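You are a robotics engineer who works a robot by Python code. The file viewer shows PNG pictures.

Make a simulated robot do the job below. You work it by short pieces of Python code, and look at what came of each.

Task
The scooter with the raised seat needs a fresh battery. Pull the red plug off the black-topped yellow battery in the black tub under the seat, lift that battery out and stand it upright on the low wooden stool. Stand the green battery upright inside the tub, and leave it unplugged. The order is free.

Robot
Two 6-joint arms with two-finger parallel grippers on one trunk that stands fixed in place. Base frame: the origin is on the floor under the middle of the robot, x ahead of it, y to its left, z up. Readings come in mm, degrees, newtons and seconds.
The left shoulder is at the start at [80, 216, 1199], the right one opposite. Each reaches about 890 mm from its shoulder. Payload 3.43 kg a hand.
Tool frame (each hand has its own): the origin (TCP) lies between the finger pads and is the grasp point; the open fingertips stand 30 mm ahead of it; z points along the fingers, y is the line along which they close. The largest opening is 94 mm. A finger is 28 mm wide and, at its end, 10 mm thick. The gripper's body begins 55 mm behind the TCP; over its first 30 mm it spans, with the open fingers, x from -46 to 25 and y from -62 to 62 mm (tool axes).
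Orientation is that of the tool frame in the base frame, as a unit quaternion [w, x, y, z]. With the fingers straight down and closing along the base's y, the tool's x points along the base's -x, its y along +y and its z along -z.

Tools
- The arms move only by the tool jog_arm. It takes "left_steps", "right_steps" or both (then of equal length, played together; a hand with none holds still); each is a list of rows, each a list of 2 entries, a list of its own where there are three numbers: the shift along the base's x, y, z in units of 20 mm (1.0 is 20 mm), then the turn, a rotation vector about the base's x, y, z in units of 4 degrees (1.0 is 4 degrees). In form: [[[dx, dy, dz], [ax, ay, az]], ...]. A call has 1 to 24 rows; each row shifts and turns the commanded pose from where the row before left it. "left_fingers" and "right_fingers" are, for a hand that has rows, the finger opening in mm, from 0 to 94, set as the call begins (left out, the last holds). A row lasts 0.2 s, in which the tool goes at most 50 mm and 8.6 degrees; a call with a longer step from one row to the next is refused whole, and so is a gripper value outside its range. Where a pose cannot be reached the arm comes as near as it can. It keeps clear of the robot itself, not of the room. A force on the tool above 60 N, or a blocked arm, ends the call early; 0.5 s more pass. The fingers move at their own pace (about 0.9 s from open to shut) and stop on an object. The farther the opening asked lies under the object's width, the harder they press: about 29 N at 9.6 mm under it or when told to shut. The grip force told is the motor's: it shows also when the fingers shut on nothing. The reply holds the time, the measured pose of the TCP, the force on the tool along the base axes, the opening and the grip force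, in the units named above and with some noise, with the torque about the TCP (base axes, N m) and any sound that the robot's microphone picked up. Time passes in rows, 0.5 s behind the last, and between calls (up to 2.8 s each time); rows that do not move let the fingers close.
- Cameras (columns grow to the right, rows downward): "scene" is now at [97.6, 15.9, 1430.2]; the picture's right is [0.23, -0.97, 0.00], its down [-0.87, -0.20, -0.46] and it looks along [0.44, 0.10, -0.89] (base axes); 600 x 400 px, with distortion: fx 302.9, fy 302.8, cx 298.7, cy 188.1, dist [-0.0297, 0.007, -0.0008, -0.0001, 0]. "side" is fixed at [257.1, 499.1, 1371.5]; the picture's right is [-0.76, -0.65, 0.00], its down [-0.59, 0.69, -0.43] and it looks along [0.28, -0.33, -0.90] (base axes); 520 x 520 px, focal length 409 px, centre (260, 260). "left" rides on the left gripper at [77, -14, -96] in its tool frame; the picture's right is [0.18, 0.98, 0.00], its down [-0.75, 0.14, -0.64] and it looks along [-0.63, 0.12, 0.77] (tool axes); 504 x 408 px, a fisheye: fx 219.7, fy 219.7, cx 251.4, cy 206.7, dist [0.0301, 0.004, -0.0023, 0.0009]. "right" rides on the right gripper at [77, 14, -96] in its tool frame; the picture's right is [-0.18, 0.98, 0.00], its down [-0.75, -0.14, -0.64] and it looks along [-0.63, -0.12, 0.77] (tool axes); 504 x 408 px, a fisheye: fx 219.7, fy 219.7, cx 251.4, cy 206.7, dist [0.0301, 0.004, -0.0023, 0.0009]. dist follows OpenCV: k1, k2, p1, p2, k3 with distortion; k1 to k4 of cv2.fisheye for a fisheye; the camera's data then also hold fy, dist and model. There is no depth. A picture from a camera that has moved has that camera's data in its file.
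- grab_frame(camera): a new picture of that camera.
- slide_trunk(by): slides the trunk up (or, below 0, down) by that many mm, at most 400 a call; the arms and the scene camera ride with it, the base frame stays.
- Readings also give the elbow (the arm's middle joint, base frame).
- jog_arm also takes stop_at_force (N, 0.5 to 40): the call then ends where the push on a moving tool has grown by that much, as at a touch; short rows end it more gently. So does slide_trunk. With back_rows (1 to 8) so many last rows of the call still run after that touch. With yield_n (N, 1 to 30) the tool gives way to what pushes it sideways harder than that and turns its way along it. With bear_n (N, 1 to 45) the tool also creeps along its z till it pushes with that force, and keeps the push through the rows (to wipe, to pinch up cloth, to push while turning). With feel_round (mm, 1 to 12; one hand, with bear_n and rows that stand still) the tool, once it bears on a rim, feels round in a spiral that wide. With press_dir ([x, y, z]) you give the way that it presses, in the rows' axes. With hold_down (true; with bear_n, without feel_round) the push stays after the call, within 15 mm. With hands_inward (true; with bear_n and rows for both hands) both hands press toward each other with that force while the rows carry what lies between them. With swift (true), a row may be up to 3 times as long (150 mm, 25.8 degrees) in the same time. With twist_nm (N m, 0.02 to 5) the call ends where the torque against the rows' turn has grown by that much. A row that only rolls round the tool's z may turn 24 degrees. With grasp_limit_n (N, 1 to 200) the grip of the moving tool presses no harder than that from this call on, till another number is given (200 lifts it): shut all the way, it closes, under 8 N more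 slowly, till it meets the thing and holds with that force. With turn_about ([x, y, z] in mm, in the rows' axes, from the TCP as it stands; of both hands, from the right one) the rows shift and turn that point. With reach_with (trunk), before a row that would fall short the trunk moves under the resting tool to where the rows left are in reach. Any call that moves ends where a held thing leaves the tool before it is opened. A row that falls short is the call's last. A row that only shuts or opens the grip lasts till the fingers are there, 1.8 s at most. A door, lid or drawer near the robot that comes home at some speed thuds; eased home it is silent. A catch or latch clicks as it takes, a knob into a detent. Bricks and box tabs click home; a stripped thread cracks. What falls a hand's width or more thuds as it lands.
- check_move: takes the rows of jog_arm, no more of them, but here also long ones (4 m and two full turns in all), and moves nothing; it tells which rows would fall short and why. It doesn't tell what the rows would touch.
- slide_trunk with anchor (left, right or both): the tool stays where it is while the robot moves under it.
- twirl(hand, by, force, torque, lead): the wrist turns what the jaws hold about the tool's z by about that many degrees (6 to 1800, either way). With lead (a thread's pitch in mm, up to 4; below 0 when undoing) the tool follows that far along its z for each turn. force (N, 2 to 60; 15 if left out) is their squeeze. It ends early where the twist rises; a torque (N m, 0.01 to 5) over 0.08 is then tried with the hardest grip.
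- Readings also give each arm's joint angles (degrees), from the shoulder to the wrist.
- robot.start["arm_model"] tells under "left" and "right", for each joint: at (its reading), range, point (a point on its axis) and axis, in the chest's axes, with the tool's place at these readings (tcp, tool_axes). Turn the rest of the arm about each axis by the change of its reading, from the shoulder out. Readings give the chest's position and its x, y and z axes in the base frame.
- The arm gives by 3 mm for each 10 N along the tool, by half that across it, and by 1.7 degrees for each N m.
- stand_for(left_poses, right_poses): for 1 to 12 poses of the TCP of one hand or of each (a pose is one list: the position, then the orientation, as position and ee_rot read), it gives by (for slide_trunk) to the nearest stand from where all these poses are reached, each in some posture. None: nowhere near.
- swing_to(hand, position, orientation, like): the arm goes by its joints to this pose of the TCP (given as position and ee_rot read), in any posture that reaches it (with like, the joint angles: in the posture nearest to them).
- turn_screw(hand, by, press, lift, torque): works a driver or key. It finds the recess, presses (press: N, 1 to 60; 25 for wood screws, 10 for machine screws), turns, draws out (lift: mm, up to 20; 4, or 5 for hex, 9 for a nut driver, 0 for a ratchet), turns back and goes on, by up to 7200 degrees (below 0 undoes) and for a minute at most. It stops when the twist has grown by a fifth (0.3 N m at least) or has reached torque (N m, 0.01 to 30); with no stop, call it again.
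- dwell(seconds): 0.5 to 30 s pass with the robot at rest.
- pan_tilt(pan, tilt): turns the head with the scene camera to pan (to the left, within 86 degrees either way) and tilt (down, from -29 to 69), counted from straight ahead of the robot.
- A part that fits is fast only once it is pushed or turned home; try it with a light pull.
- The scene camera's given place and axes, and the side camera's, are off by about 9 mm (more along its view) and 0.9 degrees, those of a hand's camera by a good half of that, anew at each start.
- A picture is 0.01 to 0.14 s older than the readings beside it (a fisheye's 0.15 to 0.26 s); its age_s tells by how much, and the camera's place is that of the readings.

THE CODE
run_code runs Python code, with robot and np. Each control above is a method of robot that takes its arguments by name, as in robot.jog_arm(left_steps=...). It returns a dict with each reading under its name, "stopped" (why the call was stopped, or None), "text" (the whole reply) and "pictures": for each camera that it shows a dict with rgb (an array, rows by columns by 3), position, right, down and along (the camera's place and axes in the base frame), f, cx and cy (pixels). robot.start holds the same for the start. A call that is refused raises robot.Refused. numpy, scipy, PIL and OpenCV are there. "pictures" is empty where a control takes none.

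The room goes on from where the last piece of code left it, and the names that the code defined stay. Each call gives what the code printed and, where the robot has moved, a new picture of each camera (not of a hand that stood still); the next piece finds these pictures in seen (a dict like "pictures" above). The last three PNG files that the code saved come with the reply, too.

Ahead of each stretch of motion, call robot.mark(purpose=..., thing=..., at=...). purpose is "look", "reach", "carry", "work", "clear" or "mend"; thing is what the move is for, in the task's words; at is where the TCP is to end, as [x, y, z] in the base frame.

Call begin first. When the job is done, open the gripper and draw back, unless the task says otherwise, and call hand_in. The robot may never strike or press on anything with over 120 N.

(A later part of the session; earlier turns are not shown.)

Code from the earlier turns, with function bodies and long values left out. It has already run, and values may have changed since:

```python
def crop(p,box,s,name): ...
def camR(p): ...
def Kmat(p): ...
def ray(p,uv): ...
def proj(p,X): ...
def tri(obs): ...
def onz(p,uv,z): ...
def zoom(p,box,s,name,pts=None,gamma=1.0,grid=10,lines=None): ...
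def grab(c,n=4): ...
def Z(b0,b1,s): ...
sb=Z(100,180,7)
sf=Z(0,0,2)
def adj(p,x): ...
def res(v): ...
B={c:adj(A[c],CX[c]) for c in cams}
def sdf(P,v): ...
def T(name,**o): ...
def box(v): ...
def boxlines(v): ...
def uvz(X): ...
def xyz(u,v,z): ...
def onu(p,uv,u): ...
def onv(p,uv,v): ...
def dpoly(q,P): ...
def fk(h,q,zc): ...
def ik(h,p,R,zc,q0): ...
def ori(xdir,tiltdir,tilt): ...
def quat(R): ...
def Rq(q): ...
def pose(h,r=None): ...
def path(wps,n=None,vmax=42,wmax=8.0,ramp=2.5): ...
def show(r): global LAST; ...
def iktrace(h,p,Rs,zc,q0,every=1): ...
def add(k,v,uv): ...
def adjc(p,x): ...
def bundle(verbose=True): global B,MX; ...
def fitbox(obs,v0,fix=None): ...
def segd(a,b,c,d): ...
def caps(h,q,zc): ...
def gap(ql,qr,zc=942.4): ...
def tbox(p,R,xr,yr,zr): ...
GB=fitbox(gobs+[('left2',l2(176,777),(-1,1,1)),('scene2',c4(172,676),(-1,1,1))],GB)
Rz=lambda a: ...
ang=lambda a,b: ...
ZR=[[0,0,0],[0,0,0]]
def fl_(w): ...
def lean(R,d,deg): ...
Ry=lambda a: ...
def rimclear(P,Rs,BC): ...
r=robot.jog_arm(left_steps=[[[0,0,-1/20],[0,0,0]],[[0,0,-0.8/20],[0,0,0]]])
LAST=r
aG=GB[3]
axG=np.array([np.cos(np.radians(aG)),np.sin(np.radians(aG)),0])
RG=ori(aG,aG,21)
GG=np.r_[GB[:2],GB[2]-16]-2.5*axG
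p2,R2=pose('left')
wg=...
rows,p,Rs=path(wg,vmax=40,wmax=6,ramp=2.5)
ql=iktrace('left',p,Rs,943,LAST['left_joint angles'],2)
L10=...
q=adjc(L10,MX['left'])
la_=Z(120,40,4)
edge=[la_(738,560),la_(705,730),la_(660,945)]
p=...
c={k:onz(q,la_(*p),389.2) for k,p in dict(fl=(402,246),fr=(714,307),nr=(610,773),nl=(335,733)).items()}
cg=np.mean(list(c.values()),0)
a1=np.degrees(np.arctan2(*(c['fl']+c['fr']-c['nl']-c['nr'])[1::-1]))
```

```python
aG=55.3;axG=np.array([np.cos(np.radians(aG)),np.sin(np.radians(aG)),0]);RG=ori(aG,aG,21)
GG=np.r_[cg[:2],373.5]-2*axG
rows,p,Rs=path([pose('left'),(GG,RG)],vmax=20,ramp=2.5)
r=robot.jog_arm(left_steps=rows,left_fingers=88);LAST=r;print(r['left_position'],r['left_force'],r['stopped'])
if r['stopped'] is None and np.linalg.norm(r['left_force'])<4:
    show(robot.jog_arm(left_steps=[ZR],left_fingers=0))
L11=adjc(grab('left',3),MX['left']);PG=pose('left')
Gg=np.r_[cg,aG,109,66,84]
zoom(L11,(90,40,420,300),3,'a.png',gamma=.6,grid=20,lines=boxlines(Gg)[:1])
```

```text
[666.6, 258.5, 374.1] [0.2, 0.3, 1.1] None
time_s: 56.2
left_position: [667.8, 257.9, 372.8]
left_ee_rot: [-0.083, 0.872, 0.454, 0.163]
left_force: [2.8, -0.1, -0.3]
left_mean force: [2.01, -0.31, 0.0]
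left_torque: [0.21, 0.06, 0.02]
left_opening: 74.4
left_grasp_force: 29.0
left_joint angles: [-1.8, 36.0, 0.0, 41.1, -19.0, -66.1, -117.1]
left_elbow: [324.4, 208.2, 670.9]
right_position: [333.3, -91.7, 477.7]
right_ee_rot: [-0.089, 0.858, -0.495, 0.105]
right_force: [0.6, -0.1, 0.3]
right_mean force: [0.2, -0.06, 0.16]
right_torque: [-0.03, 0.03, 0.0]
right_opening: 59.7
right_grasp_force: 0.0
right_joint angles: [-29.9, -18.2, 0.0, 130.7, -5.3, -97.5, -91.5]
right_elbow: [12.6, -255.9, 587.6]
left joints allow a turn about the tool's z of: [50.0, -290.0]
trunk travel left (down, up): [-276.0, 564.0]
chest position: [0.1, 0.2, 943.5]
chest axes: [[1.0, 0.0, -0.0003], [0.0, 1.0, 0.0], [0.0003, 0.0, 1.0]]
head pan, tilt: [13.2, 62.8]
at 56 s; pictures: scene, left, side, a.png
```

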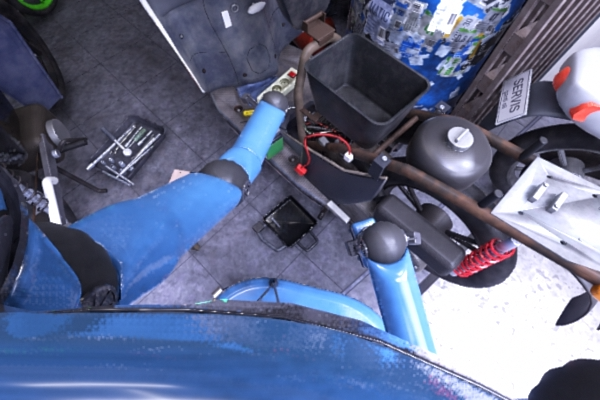

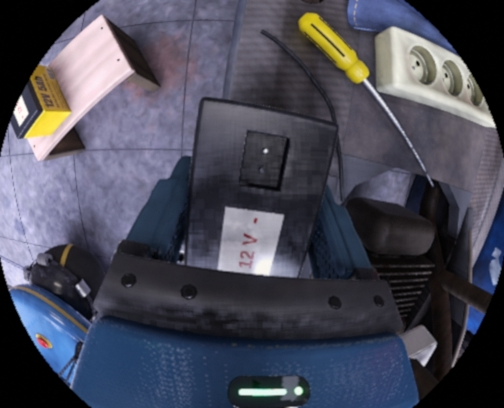

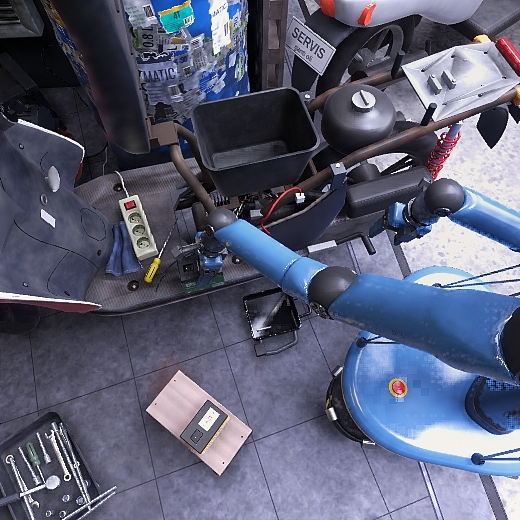

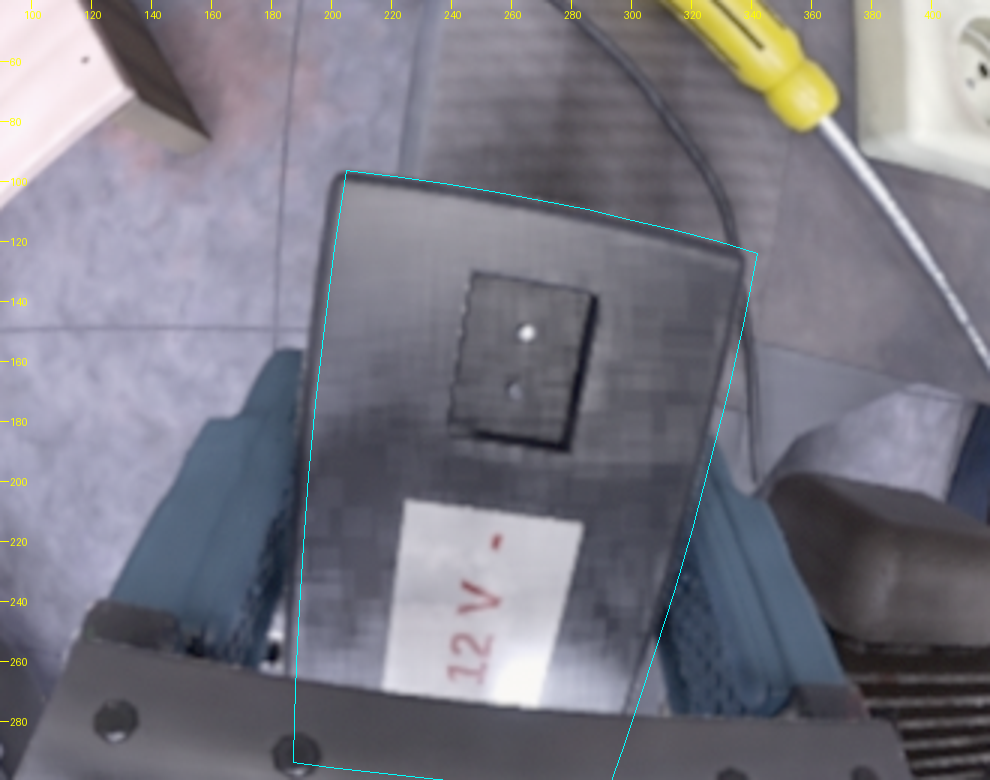

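```python
p3,R3_=PG;Rg=lambda a:Rz(a-aG)@R3_
BCg=[R3_.T@(box(np.r_[cg,aG,113,75,85])(i,j,1)-p3) for i in(1,-1) for j in(1,-1)]
RT=Rg(-10.3);PT=np.array([730.3,-5.7,550.])
def plan(start):
    w=[start,(p3+[-4,0,72],R3_),(np.array([625,246,570.]),lean(Rg(42),0,3)),(np.array([620,188,712.]),lean(Rg(20),-5,11.5)),(np.array([660,105,738.]),lean(Rg(6),-12,8.5)),(np.array([722,4,734.]),lean(Rg(-8),-15,1)),(PT+[0,0,110],RT)]
    return path(w,n=24,ramp=3)
rows,p,Rs=plan((p3+[0,0,20],R3_))
print(max(np.linalg.norm(r[0])*20 for r in rows),max(np.linalg.norm(r[1])*4 for r in rows))
ql=iktrace('left',p,Rs,943.5,LAST['left_joint angles'],2);print([round(q[5]) for q in ql]);print(rimclear(p,Rs,BCg))
robot.mark(purpose='carry',thing='green battery',at=list(PT.round()))
r=robot.jog_arm(left_steps=[[[0,0,d/20],[0,0,0]] for d in (4,8,8)]);LAST=r;print(r['left_position'],r['left_force'],r['left_torque'],r['left_opening'],r['stopped'])
rows,p,Rs=plan(pose('left'))
c=robot.check_move(left_steps=rows)['text'];print(c)
if c.startswith('every') and r['stopped'] is None and -22<r['left_force'][2]<-9 and abs(r['left_opening']-74.4)<1 and np.linalg.norm(r['left_torque'])<.15 and min(rimclear(p,Rs,BCg))>=18:
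    show(robot.jog_arm(left_steps=rows))
```

```text
35.71208737026932 4.451236147731837
0 [668. 258. 393.] [205. 197. 393.] [  -2.   35.    0.   47.  -19.  -71. -119.] 0.0 elbow [316. 208. 667.]
2 [667. 258. 418.] [204. 198. 418.] [  -2.   33.    0.   55.  -18.  -76. -121.] 0.0 elbow [308. 208. 660.]
4 [657. 257. 473.] [199. 206. 473.] [  -2.   29.    0.   70.  -17.  -86. -127.] 0.0 elbow [290. 209. 646.]
6 [635. 252. 528.] [183. 221. 528.] [  -2.   26.    0.   87.  -16.  -95. -135.] 0.0 elbow [269. 209. 633.]
8 [624. 244. 583.] [170. 226. 583.] [  -2.   25.    0.   97.  -14. -102. -143.] 0.0 elbow [267. 208. 631.]
10 [622. 227. 646.] [154. 219. 646.] [  -3.   27.    0.  106.  -13. -108. -151.] 0.0 elbow [278. 204. 639.]
12 [620. 201. 699.] [131. 206. 699.] [  -5.   30.    0.  111.  -11. -112. -157.] 0.0 elbow [294. 195. 650.]
14 [628. 163. 725.] [104. 179. 725.] [  -8.   34.    0.  110.   -9. -114. -162.] 0.0 elbow [311. 181. 664.]
16 [658. 108. 738.] [ 74. 124. 738.] [ -13.   40.    0.  101.   -7. -112. -165.] 0.0 elbow [336. 157. 692.]
18 [692.  50. 737.] [ 44.  63. 737.] [ -17.   48.    0.   86.   -6. -109. -167.] 0.0 elbow [360. 130. 727.]
20 [721.   6. 734.] [ 22.  16. 734.] [ -19.   55.    0.   71.   -4. -104. -170.] 0.0 elbow [380. 110. 767.]
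22 [729.  -4. 694.] [ 19.   3. 694.] [ -20.   54.    0.   65.   -3.  -98. -171.] 0.0 elbow [377. 109. 763.]
24 [730.  -6. 660.] [ 18.   1. 660.] [ -20.   53.    0.   62.   -3.  -94. -172.] 0.0 elbow [372. 111. 753.]
[-71, -72, -76, -82, -86, -91, -95, -99, -102, -105, -108, -110, -112, -113, -114, -114, -112, -111, -109, -106, -104, -102, -98, -95, -94]
[68, 69, 69, 71, 75, 82, 90, 95, 94, 90, 81, 68, 52, 40, 31, 32, 31, 27, 26, 26, 32, 29, 29, 31, 31]
[667.3, 259.9, 394.2] [0.2, 0.6, -15.1] [0.03, 0.01, -0.02] 74.4 None
every row is in reach
time_s: 63.7
left_position: [730.1, -8.4, 660.1]
left_ee_rot: [0.019, 0.979, -0.089, 0.185]
left_force: [0.1, -0.6, -15.2]
left_torque: [0.01, -0.01, -0.01]
left_opening: 74.4
left_grasp_force: 29.3
left_joint angles: [-20.0, 51.9, 0.0, 63.5, -3.2, -94.0, -171.2]
left_elbow: [371.8, 112.0, 749.3]
right_position: [335.2, -91.0, 477.6]
right_ee_rot: [-0.089, 0.858, -0.495, 0.104]
right_force: [0.3, -0.7, 0.2]
right_torque: [-0.01, -0.01, -0.01]
right_opening: 59.7
right_grasp_force: 0.0
right_joint angles: [-29.9, -18.2, 0.0, 130.7, -5.3, -97.5, -91.5]
right_elbow: [12.6, -255.9, 587.6]
left joints allow a turn about the tool's z of: [0.0, -340.0]
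trunk travel left (down, up): [-276.0, 564.0]
chest position: [2.3, -0.8, 942.7]
chest axes: [[1.0, 0.0, -0.0022], [0.0, 1.0, 0.0], [0.0022, 0.0, 1.0]]
head pan, tilt: [13.2, 62.8]
at 64 s; pictures: scene, left, side
```

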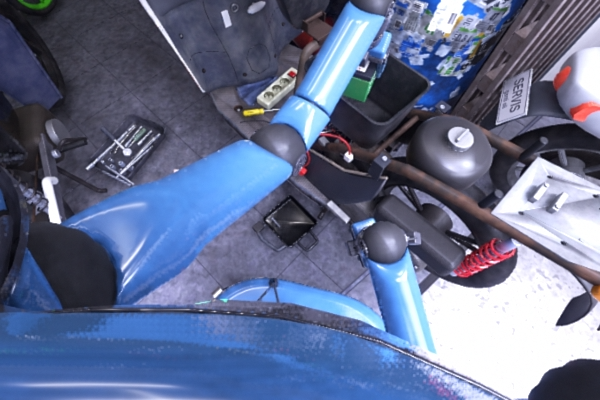

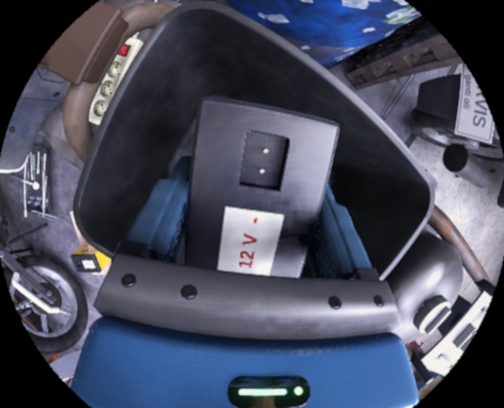

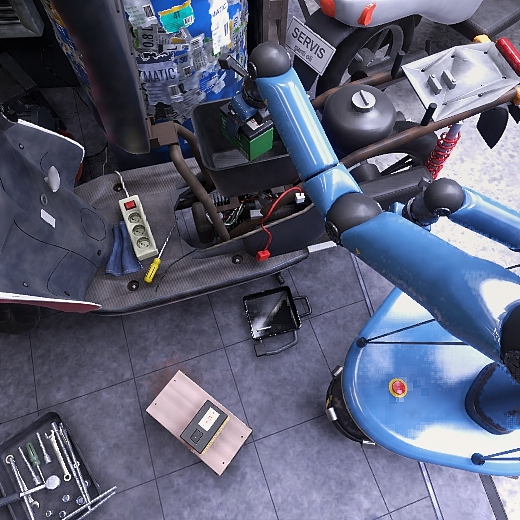

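```python
rows,p,Rs=path([pose('left'),(PT+[0,0.5,22],RT)],vmax=22,ramp=2)
r=robot.jog_arm(left_steps=rows);LAST=r;print(r['left_position'],r['left_force'],r['left_torque'],r['stopped'])
if r['stopped'] is None and abs(r['left_force'][2]+15)<3:
    p4,R4=pose('left');d=(PT-p4)[:2]
    rows=[[[d[0]/60,d[1]/60,-5/20],[0,0,0]]]*3+[[[0,0,-2/20],[0,0,0]]]*8
    show(robot.jog_arm(left_steps=rows,stop_at_force=14))
```

```text
[729.6, -3.1, 570.4] [-0.4, 0.8, -14.5] [-0.01, 0.03, 0.0] None
time_s: 67.8
left_position: [728.7, -6.5, 552.9]
left_ee_rot: [0.02, 0.979, -0.092, 0.181]
left_force: [-0.4, 1.5, -8.7]
left_torque: [0.0, 0.26, 0.01]
left_opening: 74.4
left_grasp_force: 28.7
left_joint angles: [-19.7, 47.7, 0.0, 52.0, -2.8, -78.9, -171.1]
left_elbow: [353.3, 120.5, 728.0]
right_position: [334.7, -91.1, 477.8]
right_ee_rot: [-0.088, 0.858, -0.495, 0.104]
right_force: [-0.1, -0.2, -0.3]
right_torque: [-0.04, 0.0, -0.02]
right_opening: 59.7
right_grasp_force: 0.0
right_joint angles: [-29.9, -18.2, 0.0, 130.7, -5.3, -97.5, -91.5]
right_elbow: [12.7, -255.2, 588.7]
left joints allow a turn about the tool's z of: [0.0, -340.0]
trunk travel left (down, up): [-276.0, 564.0]
chest position: [0.8, 1.0, 945.0]
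chest axes: [[1.0, 0.0, -0.0013], [0.0, 1.0, 0.0], [0.0013, 0.0, 1.0]]
head pan, tilt: [13.2, 62.8]
stopped in row 10 (left hand): the force on the tool changed by as much as was asked; the commanded pose now lies on the row's line, as far along as the tool got
at 68 s; pictures: scene, left, side
```

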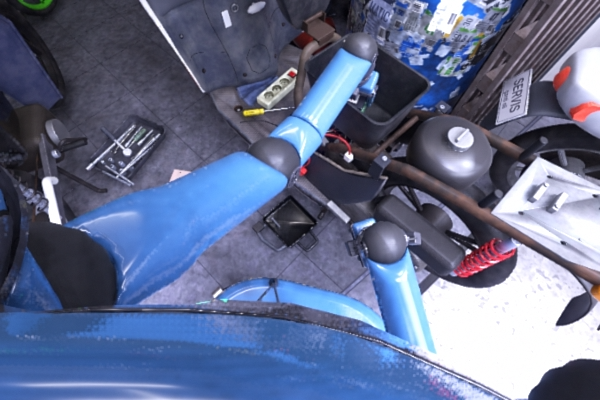

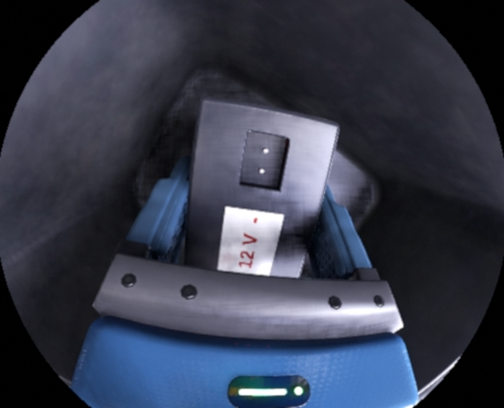

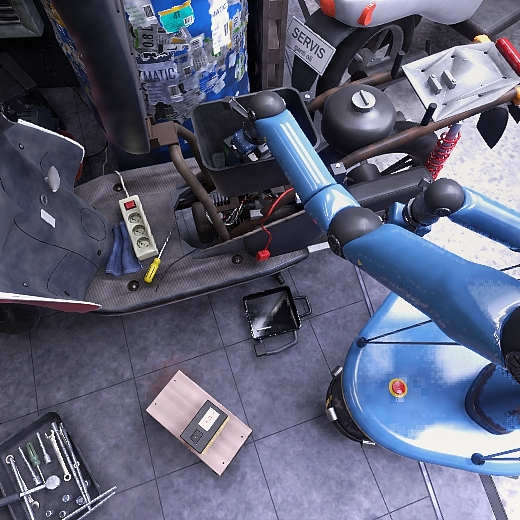

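```python
r=robot.jog_arm(left_steps=[[[0,0,-1.4/20],[0,0,0]],[[0,0,-1.1/20],[0,0,0]]]);LAST=r;print(r['left_position'],r['left_force'],r['left_torque'],r['stopped'])
if r['left_force'][2]>-7 and np.linalg.norm(r['left_force'][:2])<8:
    robot.mark(purpose='clear',thing='green battery',at=[660,100,715])
    show(robot.jog_arm(left_steps=[ZR],left_fingers=92))
```

```text
[728.9, -6.6, 552.9] [-0.5, 0.3, -6.9] [0.01, 0.22, -0.01] None
time_s: 70.7
left_position: [728.0, -6.0, 552.6]
left_ee_rot: [0.02, 0.979, -0.093, 0.181]
left_force: [1.2, -0.1, -0.1]
left_mean force: [-0.05, 0.17, -2.64]
left_torque: [0.0, 0.0, 0.02]
left_opening: 91.7
left_grasp_force: 0.1
left_joint angles: [-19.7, 47.7, 0.0, 51.7, -2.8, -78.7, -171.0]
left_elbow: [353.3, 120.5, 728.0]
right_position: [335.0, -91.4, 478.1]
right_ee_rot: [-0.089, 0.858, -0.495, 0.105]
right_force: [0.5, 0.1, -0.6]
right_mean force: [-0.09, -0.13, 0.02]
right_torque: [0.01, -0.01, 0.0]
right_opening: 59.7
right_grasp_force: 0.1
right_joint angles: [-29.9, -18.2, 0.0, 130.7, -5.3, -97.5, -91.5]
right_elbow: [11.6, -253.5, 588.6]
left joints allow a turn about the tool's z of: [0.0, -340.0]
trunk travel left (down, up): [-275.0, 565.0]
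chest position: [0.2, 0.0, 945.2]
chest axes: [[1.0, 0.0, -0.0002], [0.0, 1.0, 0.0], [0.0002, 0.0, 1.0]]
head pan, tilt: [13.2, 62.8]
at 71 s; pictures: scene, left, side
```

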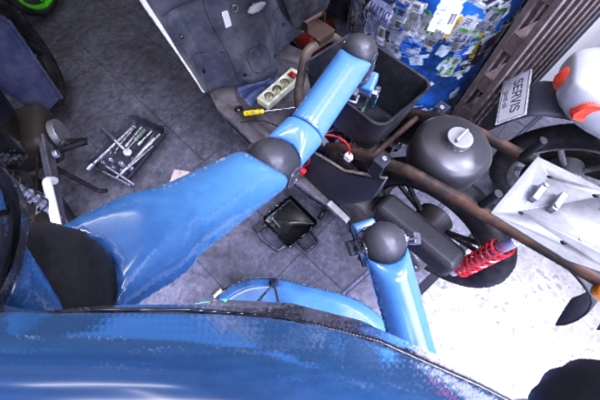

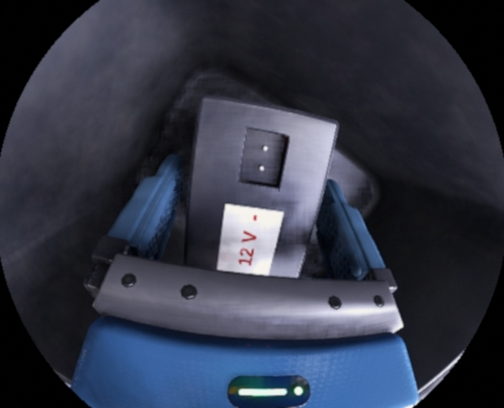

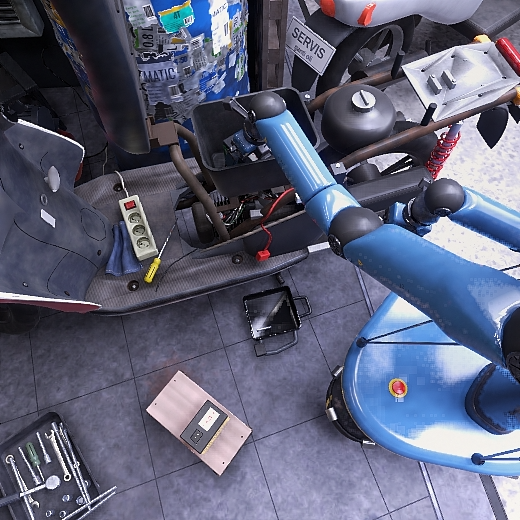

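```python
p5,R5=pose('left')
rows,p,Rs=path([(p5,R5),(p5+[-2,0.5,95],R5),(np.array([708,22,722.]),lean(Rg(-6),-15,2)),(np.array([650,115,735.]),lean(Rg(5),-10,11))],vmax=34,ramp=2.5)
ql=iktrace('left',p,Rs,945,LAST['left_joint angles'],2)
c=robot.check_move(left_steps=rows)['text'];print(c)
if c.startswith('every'):
    robot.mark(purpose='clear',thing='green battery',at=[650,115,735])
    show(robot.jog_arm(left_steps=rows))
F={c:adjc(grab(c,3),MX[c]) for c in ('side','scene','left')}
Gt=np.array([730.5,-6.3,567.5,-10.5,111,67,82]);Ys=np.array([404,538,238,93.6,111,67,83])
zoom(F['side'],(100,60,380,320),4,'a.png',gamma=.65,grid=20,lines=boxlines(Gt)[:1])
zoom(F['side'],(130,355,270,490),6,'b.png',gamma=.8,grid=20,lines=boxlines(Ys)[:2])
zoom(F['scene'],(130,20,440,260),3,'c.png',gamma=.7,grid=20,lines=boxlines(Gt)[:1])
```

```text
0 [728.  -6. 553.] [ 17.   3. 553.] [ -20.   48.    0.   52.   -3.  -79. -171.] 0.0 elbow [356. 117. 729.]
2 [728.  -6. 585.] [ 17.   3. 585.] [ -20.   48.    0.   56.   -3.  -84. -171.] 0.0 elbow [358. 116. 732.]
4 [726.  -5. 648.] [ 16.   5. 648.] [ -20.   51.    0.   63.   -3.  -93. -172.] 0.0 elbow [367. 113. 745.]
6 [713.  14. 714.] [ 25.  26. 714.] [ -19.   52.    0.   74.   -4. -103. -170.] 0.0 elbow [370. 116. 749.]
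8 [689.  52. 730.] [ 44.  68. 730.] [ -17.   46.    0.   88.   -6. -108. -168.] 0.0 elbow [354. 133. 719.]
10 [657. 104. 735.] [ 70. 123. 735.] [ -13.   39.    0.  102.   -7. -111. -167.] 0.0 elbow [329. 158. 686.]
11 [650. 115. 735.] [ 76. 134. 735.] [ -12.   37.    0.  105.   -7. -111. -167.] 0.0 elbow [324. 163. 680.]
every row is in reach
time_s: 73.5
left_position: [652.4, 112.5, 732.5]
left_ee_rot: [0.014, 0.96, 0.046, 0.277]
left_force: [0.8, 0.0, 1.5]
left_torque: [0.03, 0.0, 0.01]
left_opening: 91.7
left_grasp_force: 0.1
left_joint angles: [-12.4, 37.4, 0.0, 104.6, -6.9, -110.3, -166.5]
left_elbow: [321.8, 160.4, 679.9]
right_position: [334.9, -91.4, 478.2]
right_ee_rot: [-0.089, 0.858, -0.495, 0.105]
right_force: [0.1, -0.4, -0.5]
right_torque: [-0.01, 0.0, -0.03]
right_opening: 59.7
right_grasp_force: 0.1
right_joint angles: [-29.9, -18.2, 0.0, 130.7, -5.3, -97.5, -91.5]
right_elbow: [11.6, -253.5, 588.6]
left joints allow a turn about the tool's z of: [0.0, -330.0]
trunk travel left (down, up): [-275.0, 565.0]
chest position: [0.2, -0.1, 945.2]
chest axes: [[1.0, 0.0, -0.0002], [0.0, 1.0, 0.0001], [0.0002, -0.0001, 1.0]]
head pan, tilt: [13.2, 62.8]
at 74 s; pictures: scene, left, side, a.png, b.png, c.png
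```

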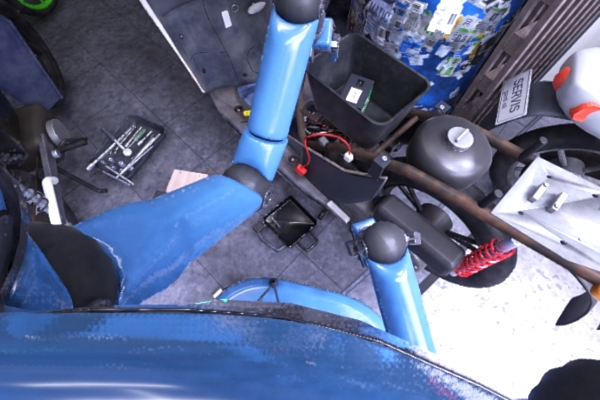

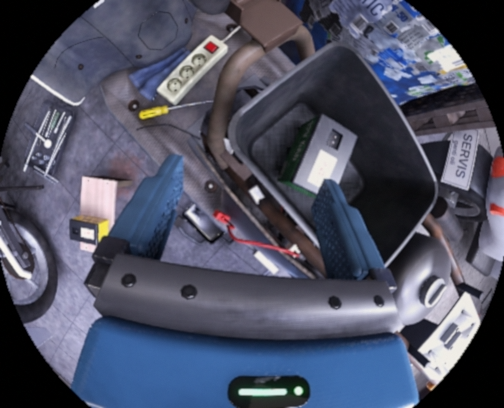

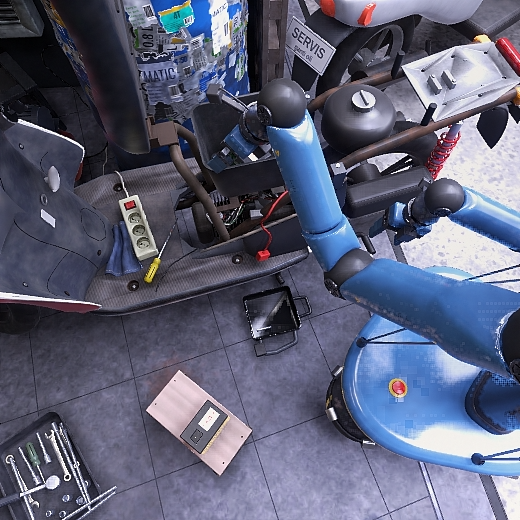

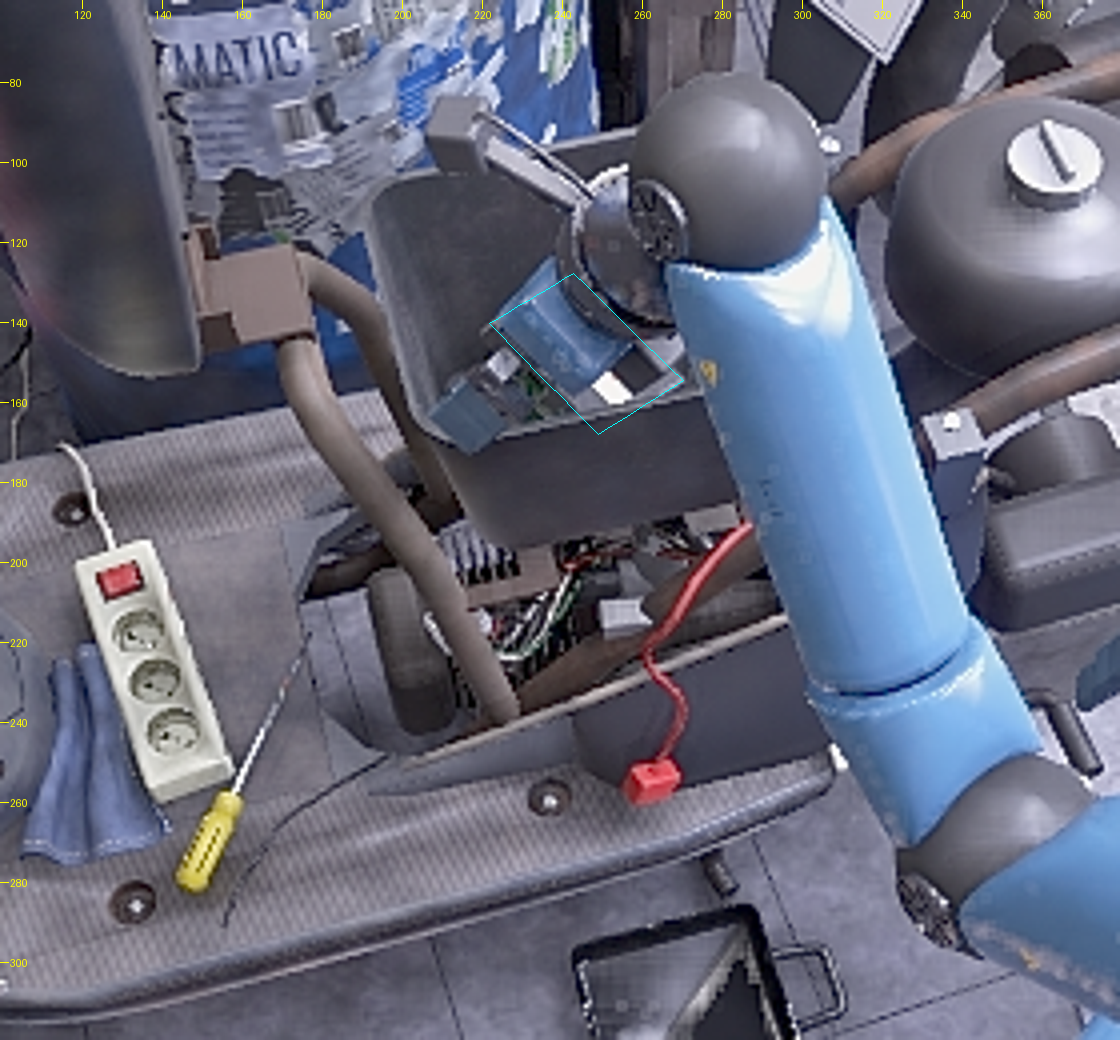

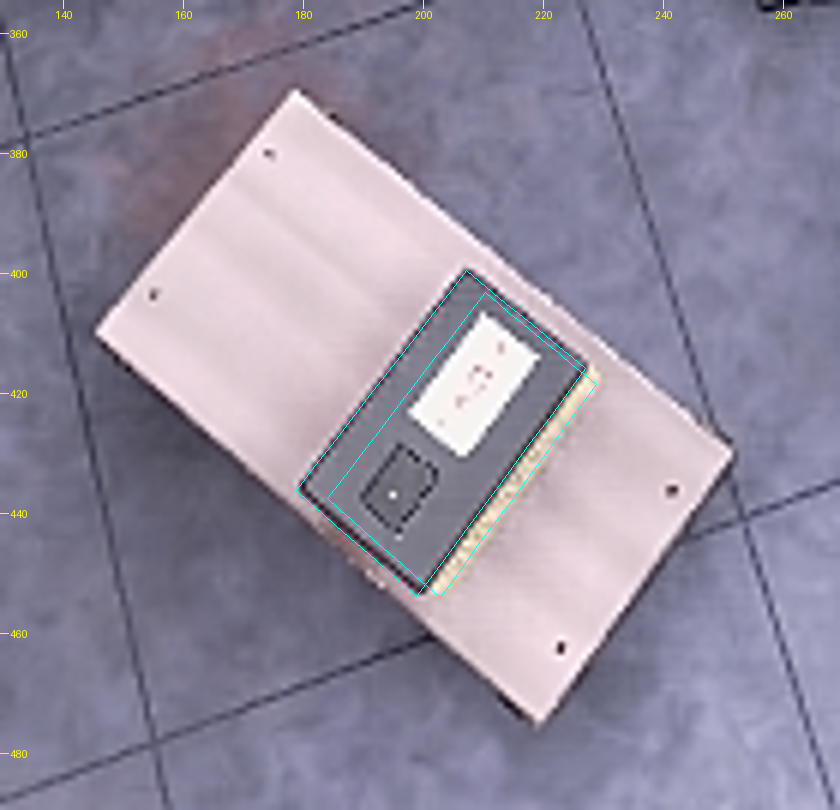

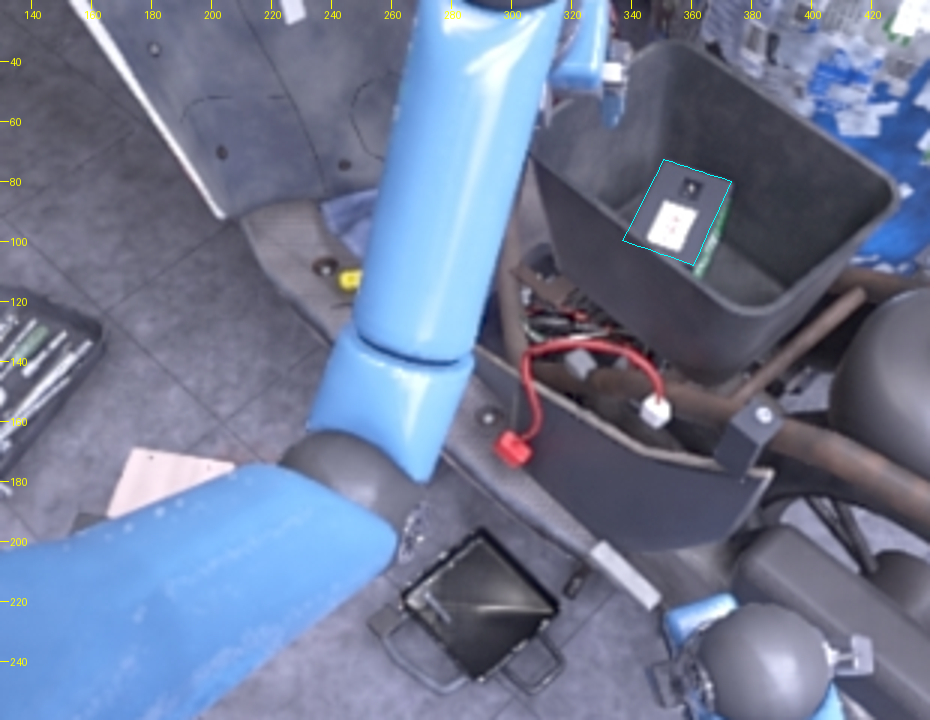

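Request:
hand_in()

```text
Handed in.
```

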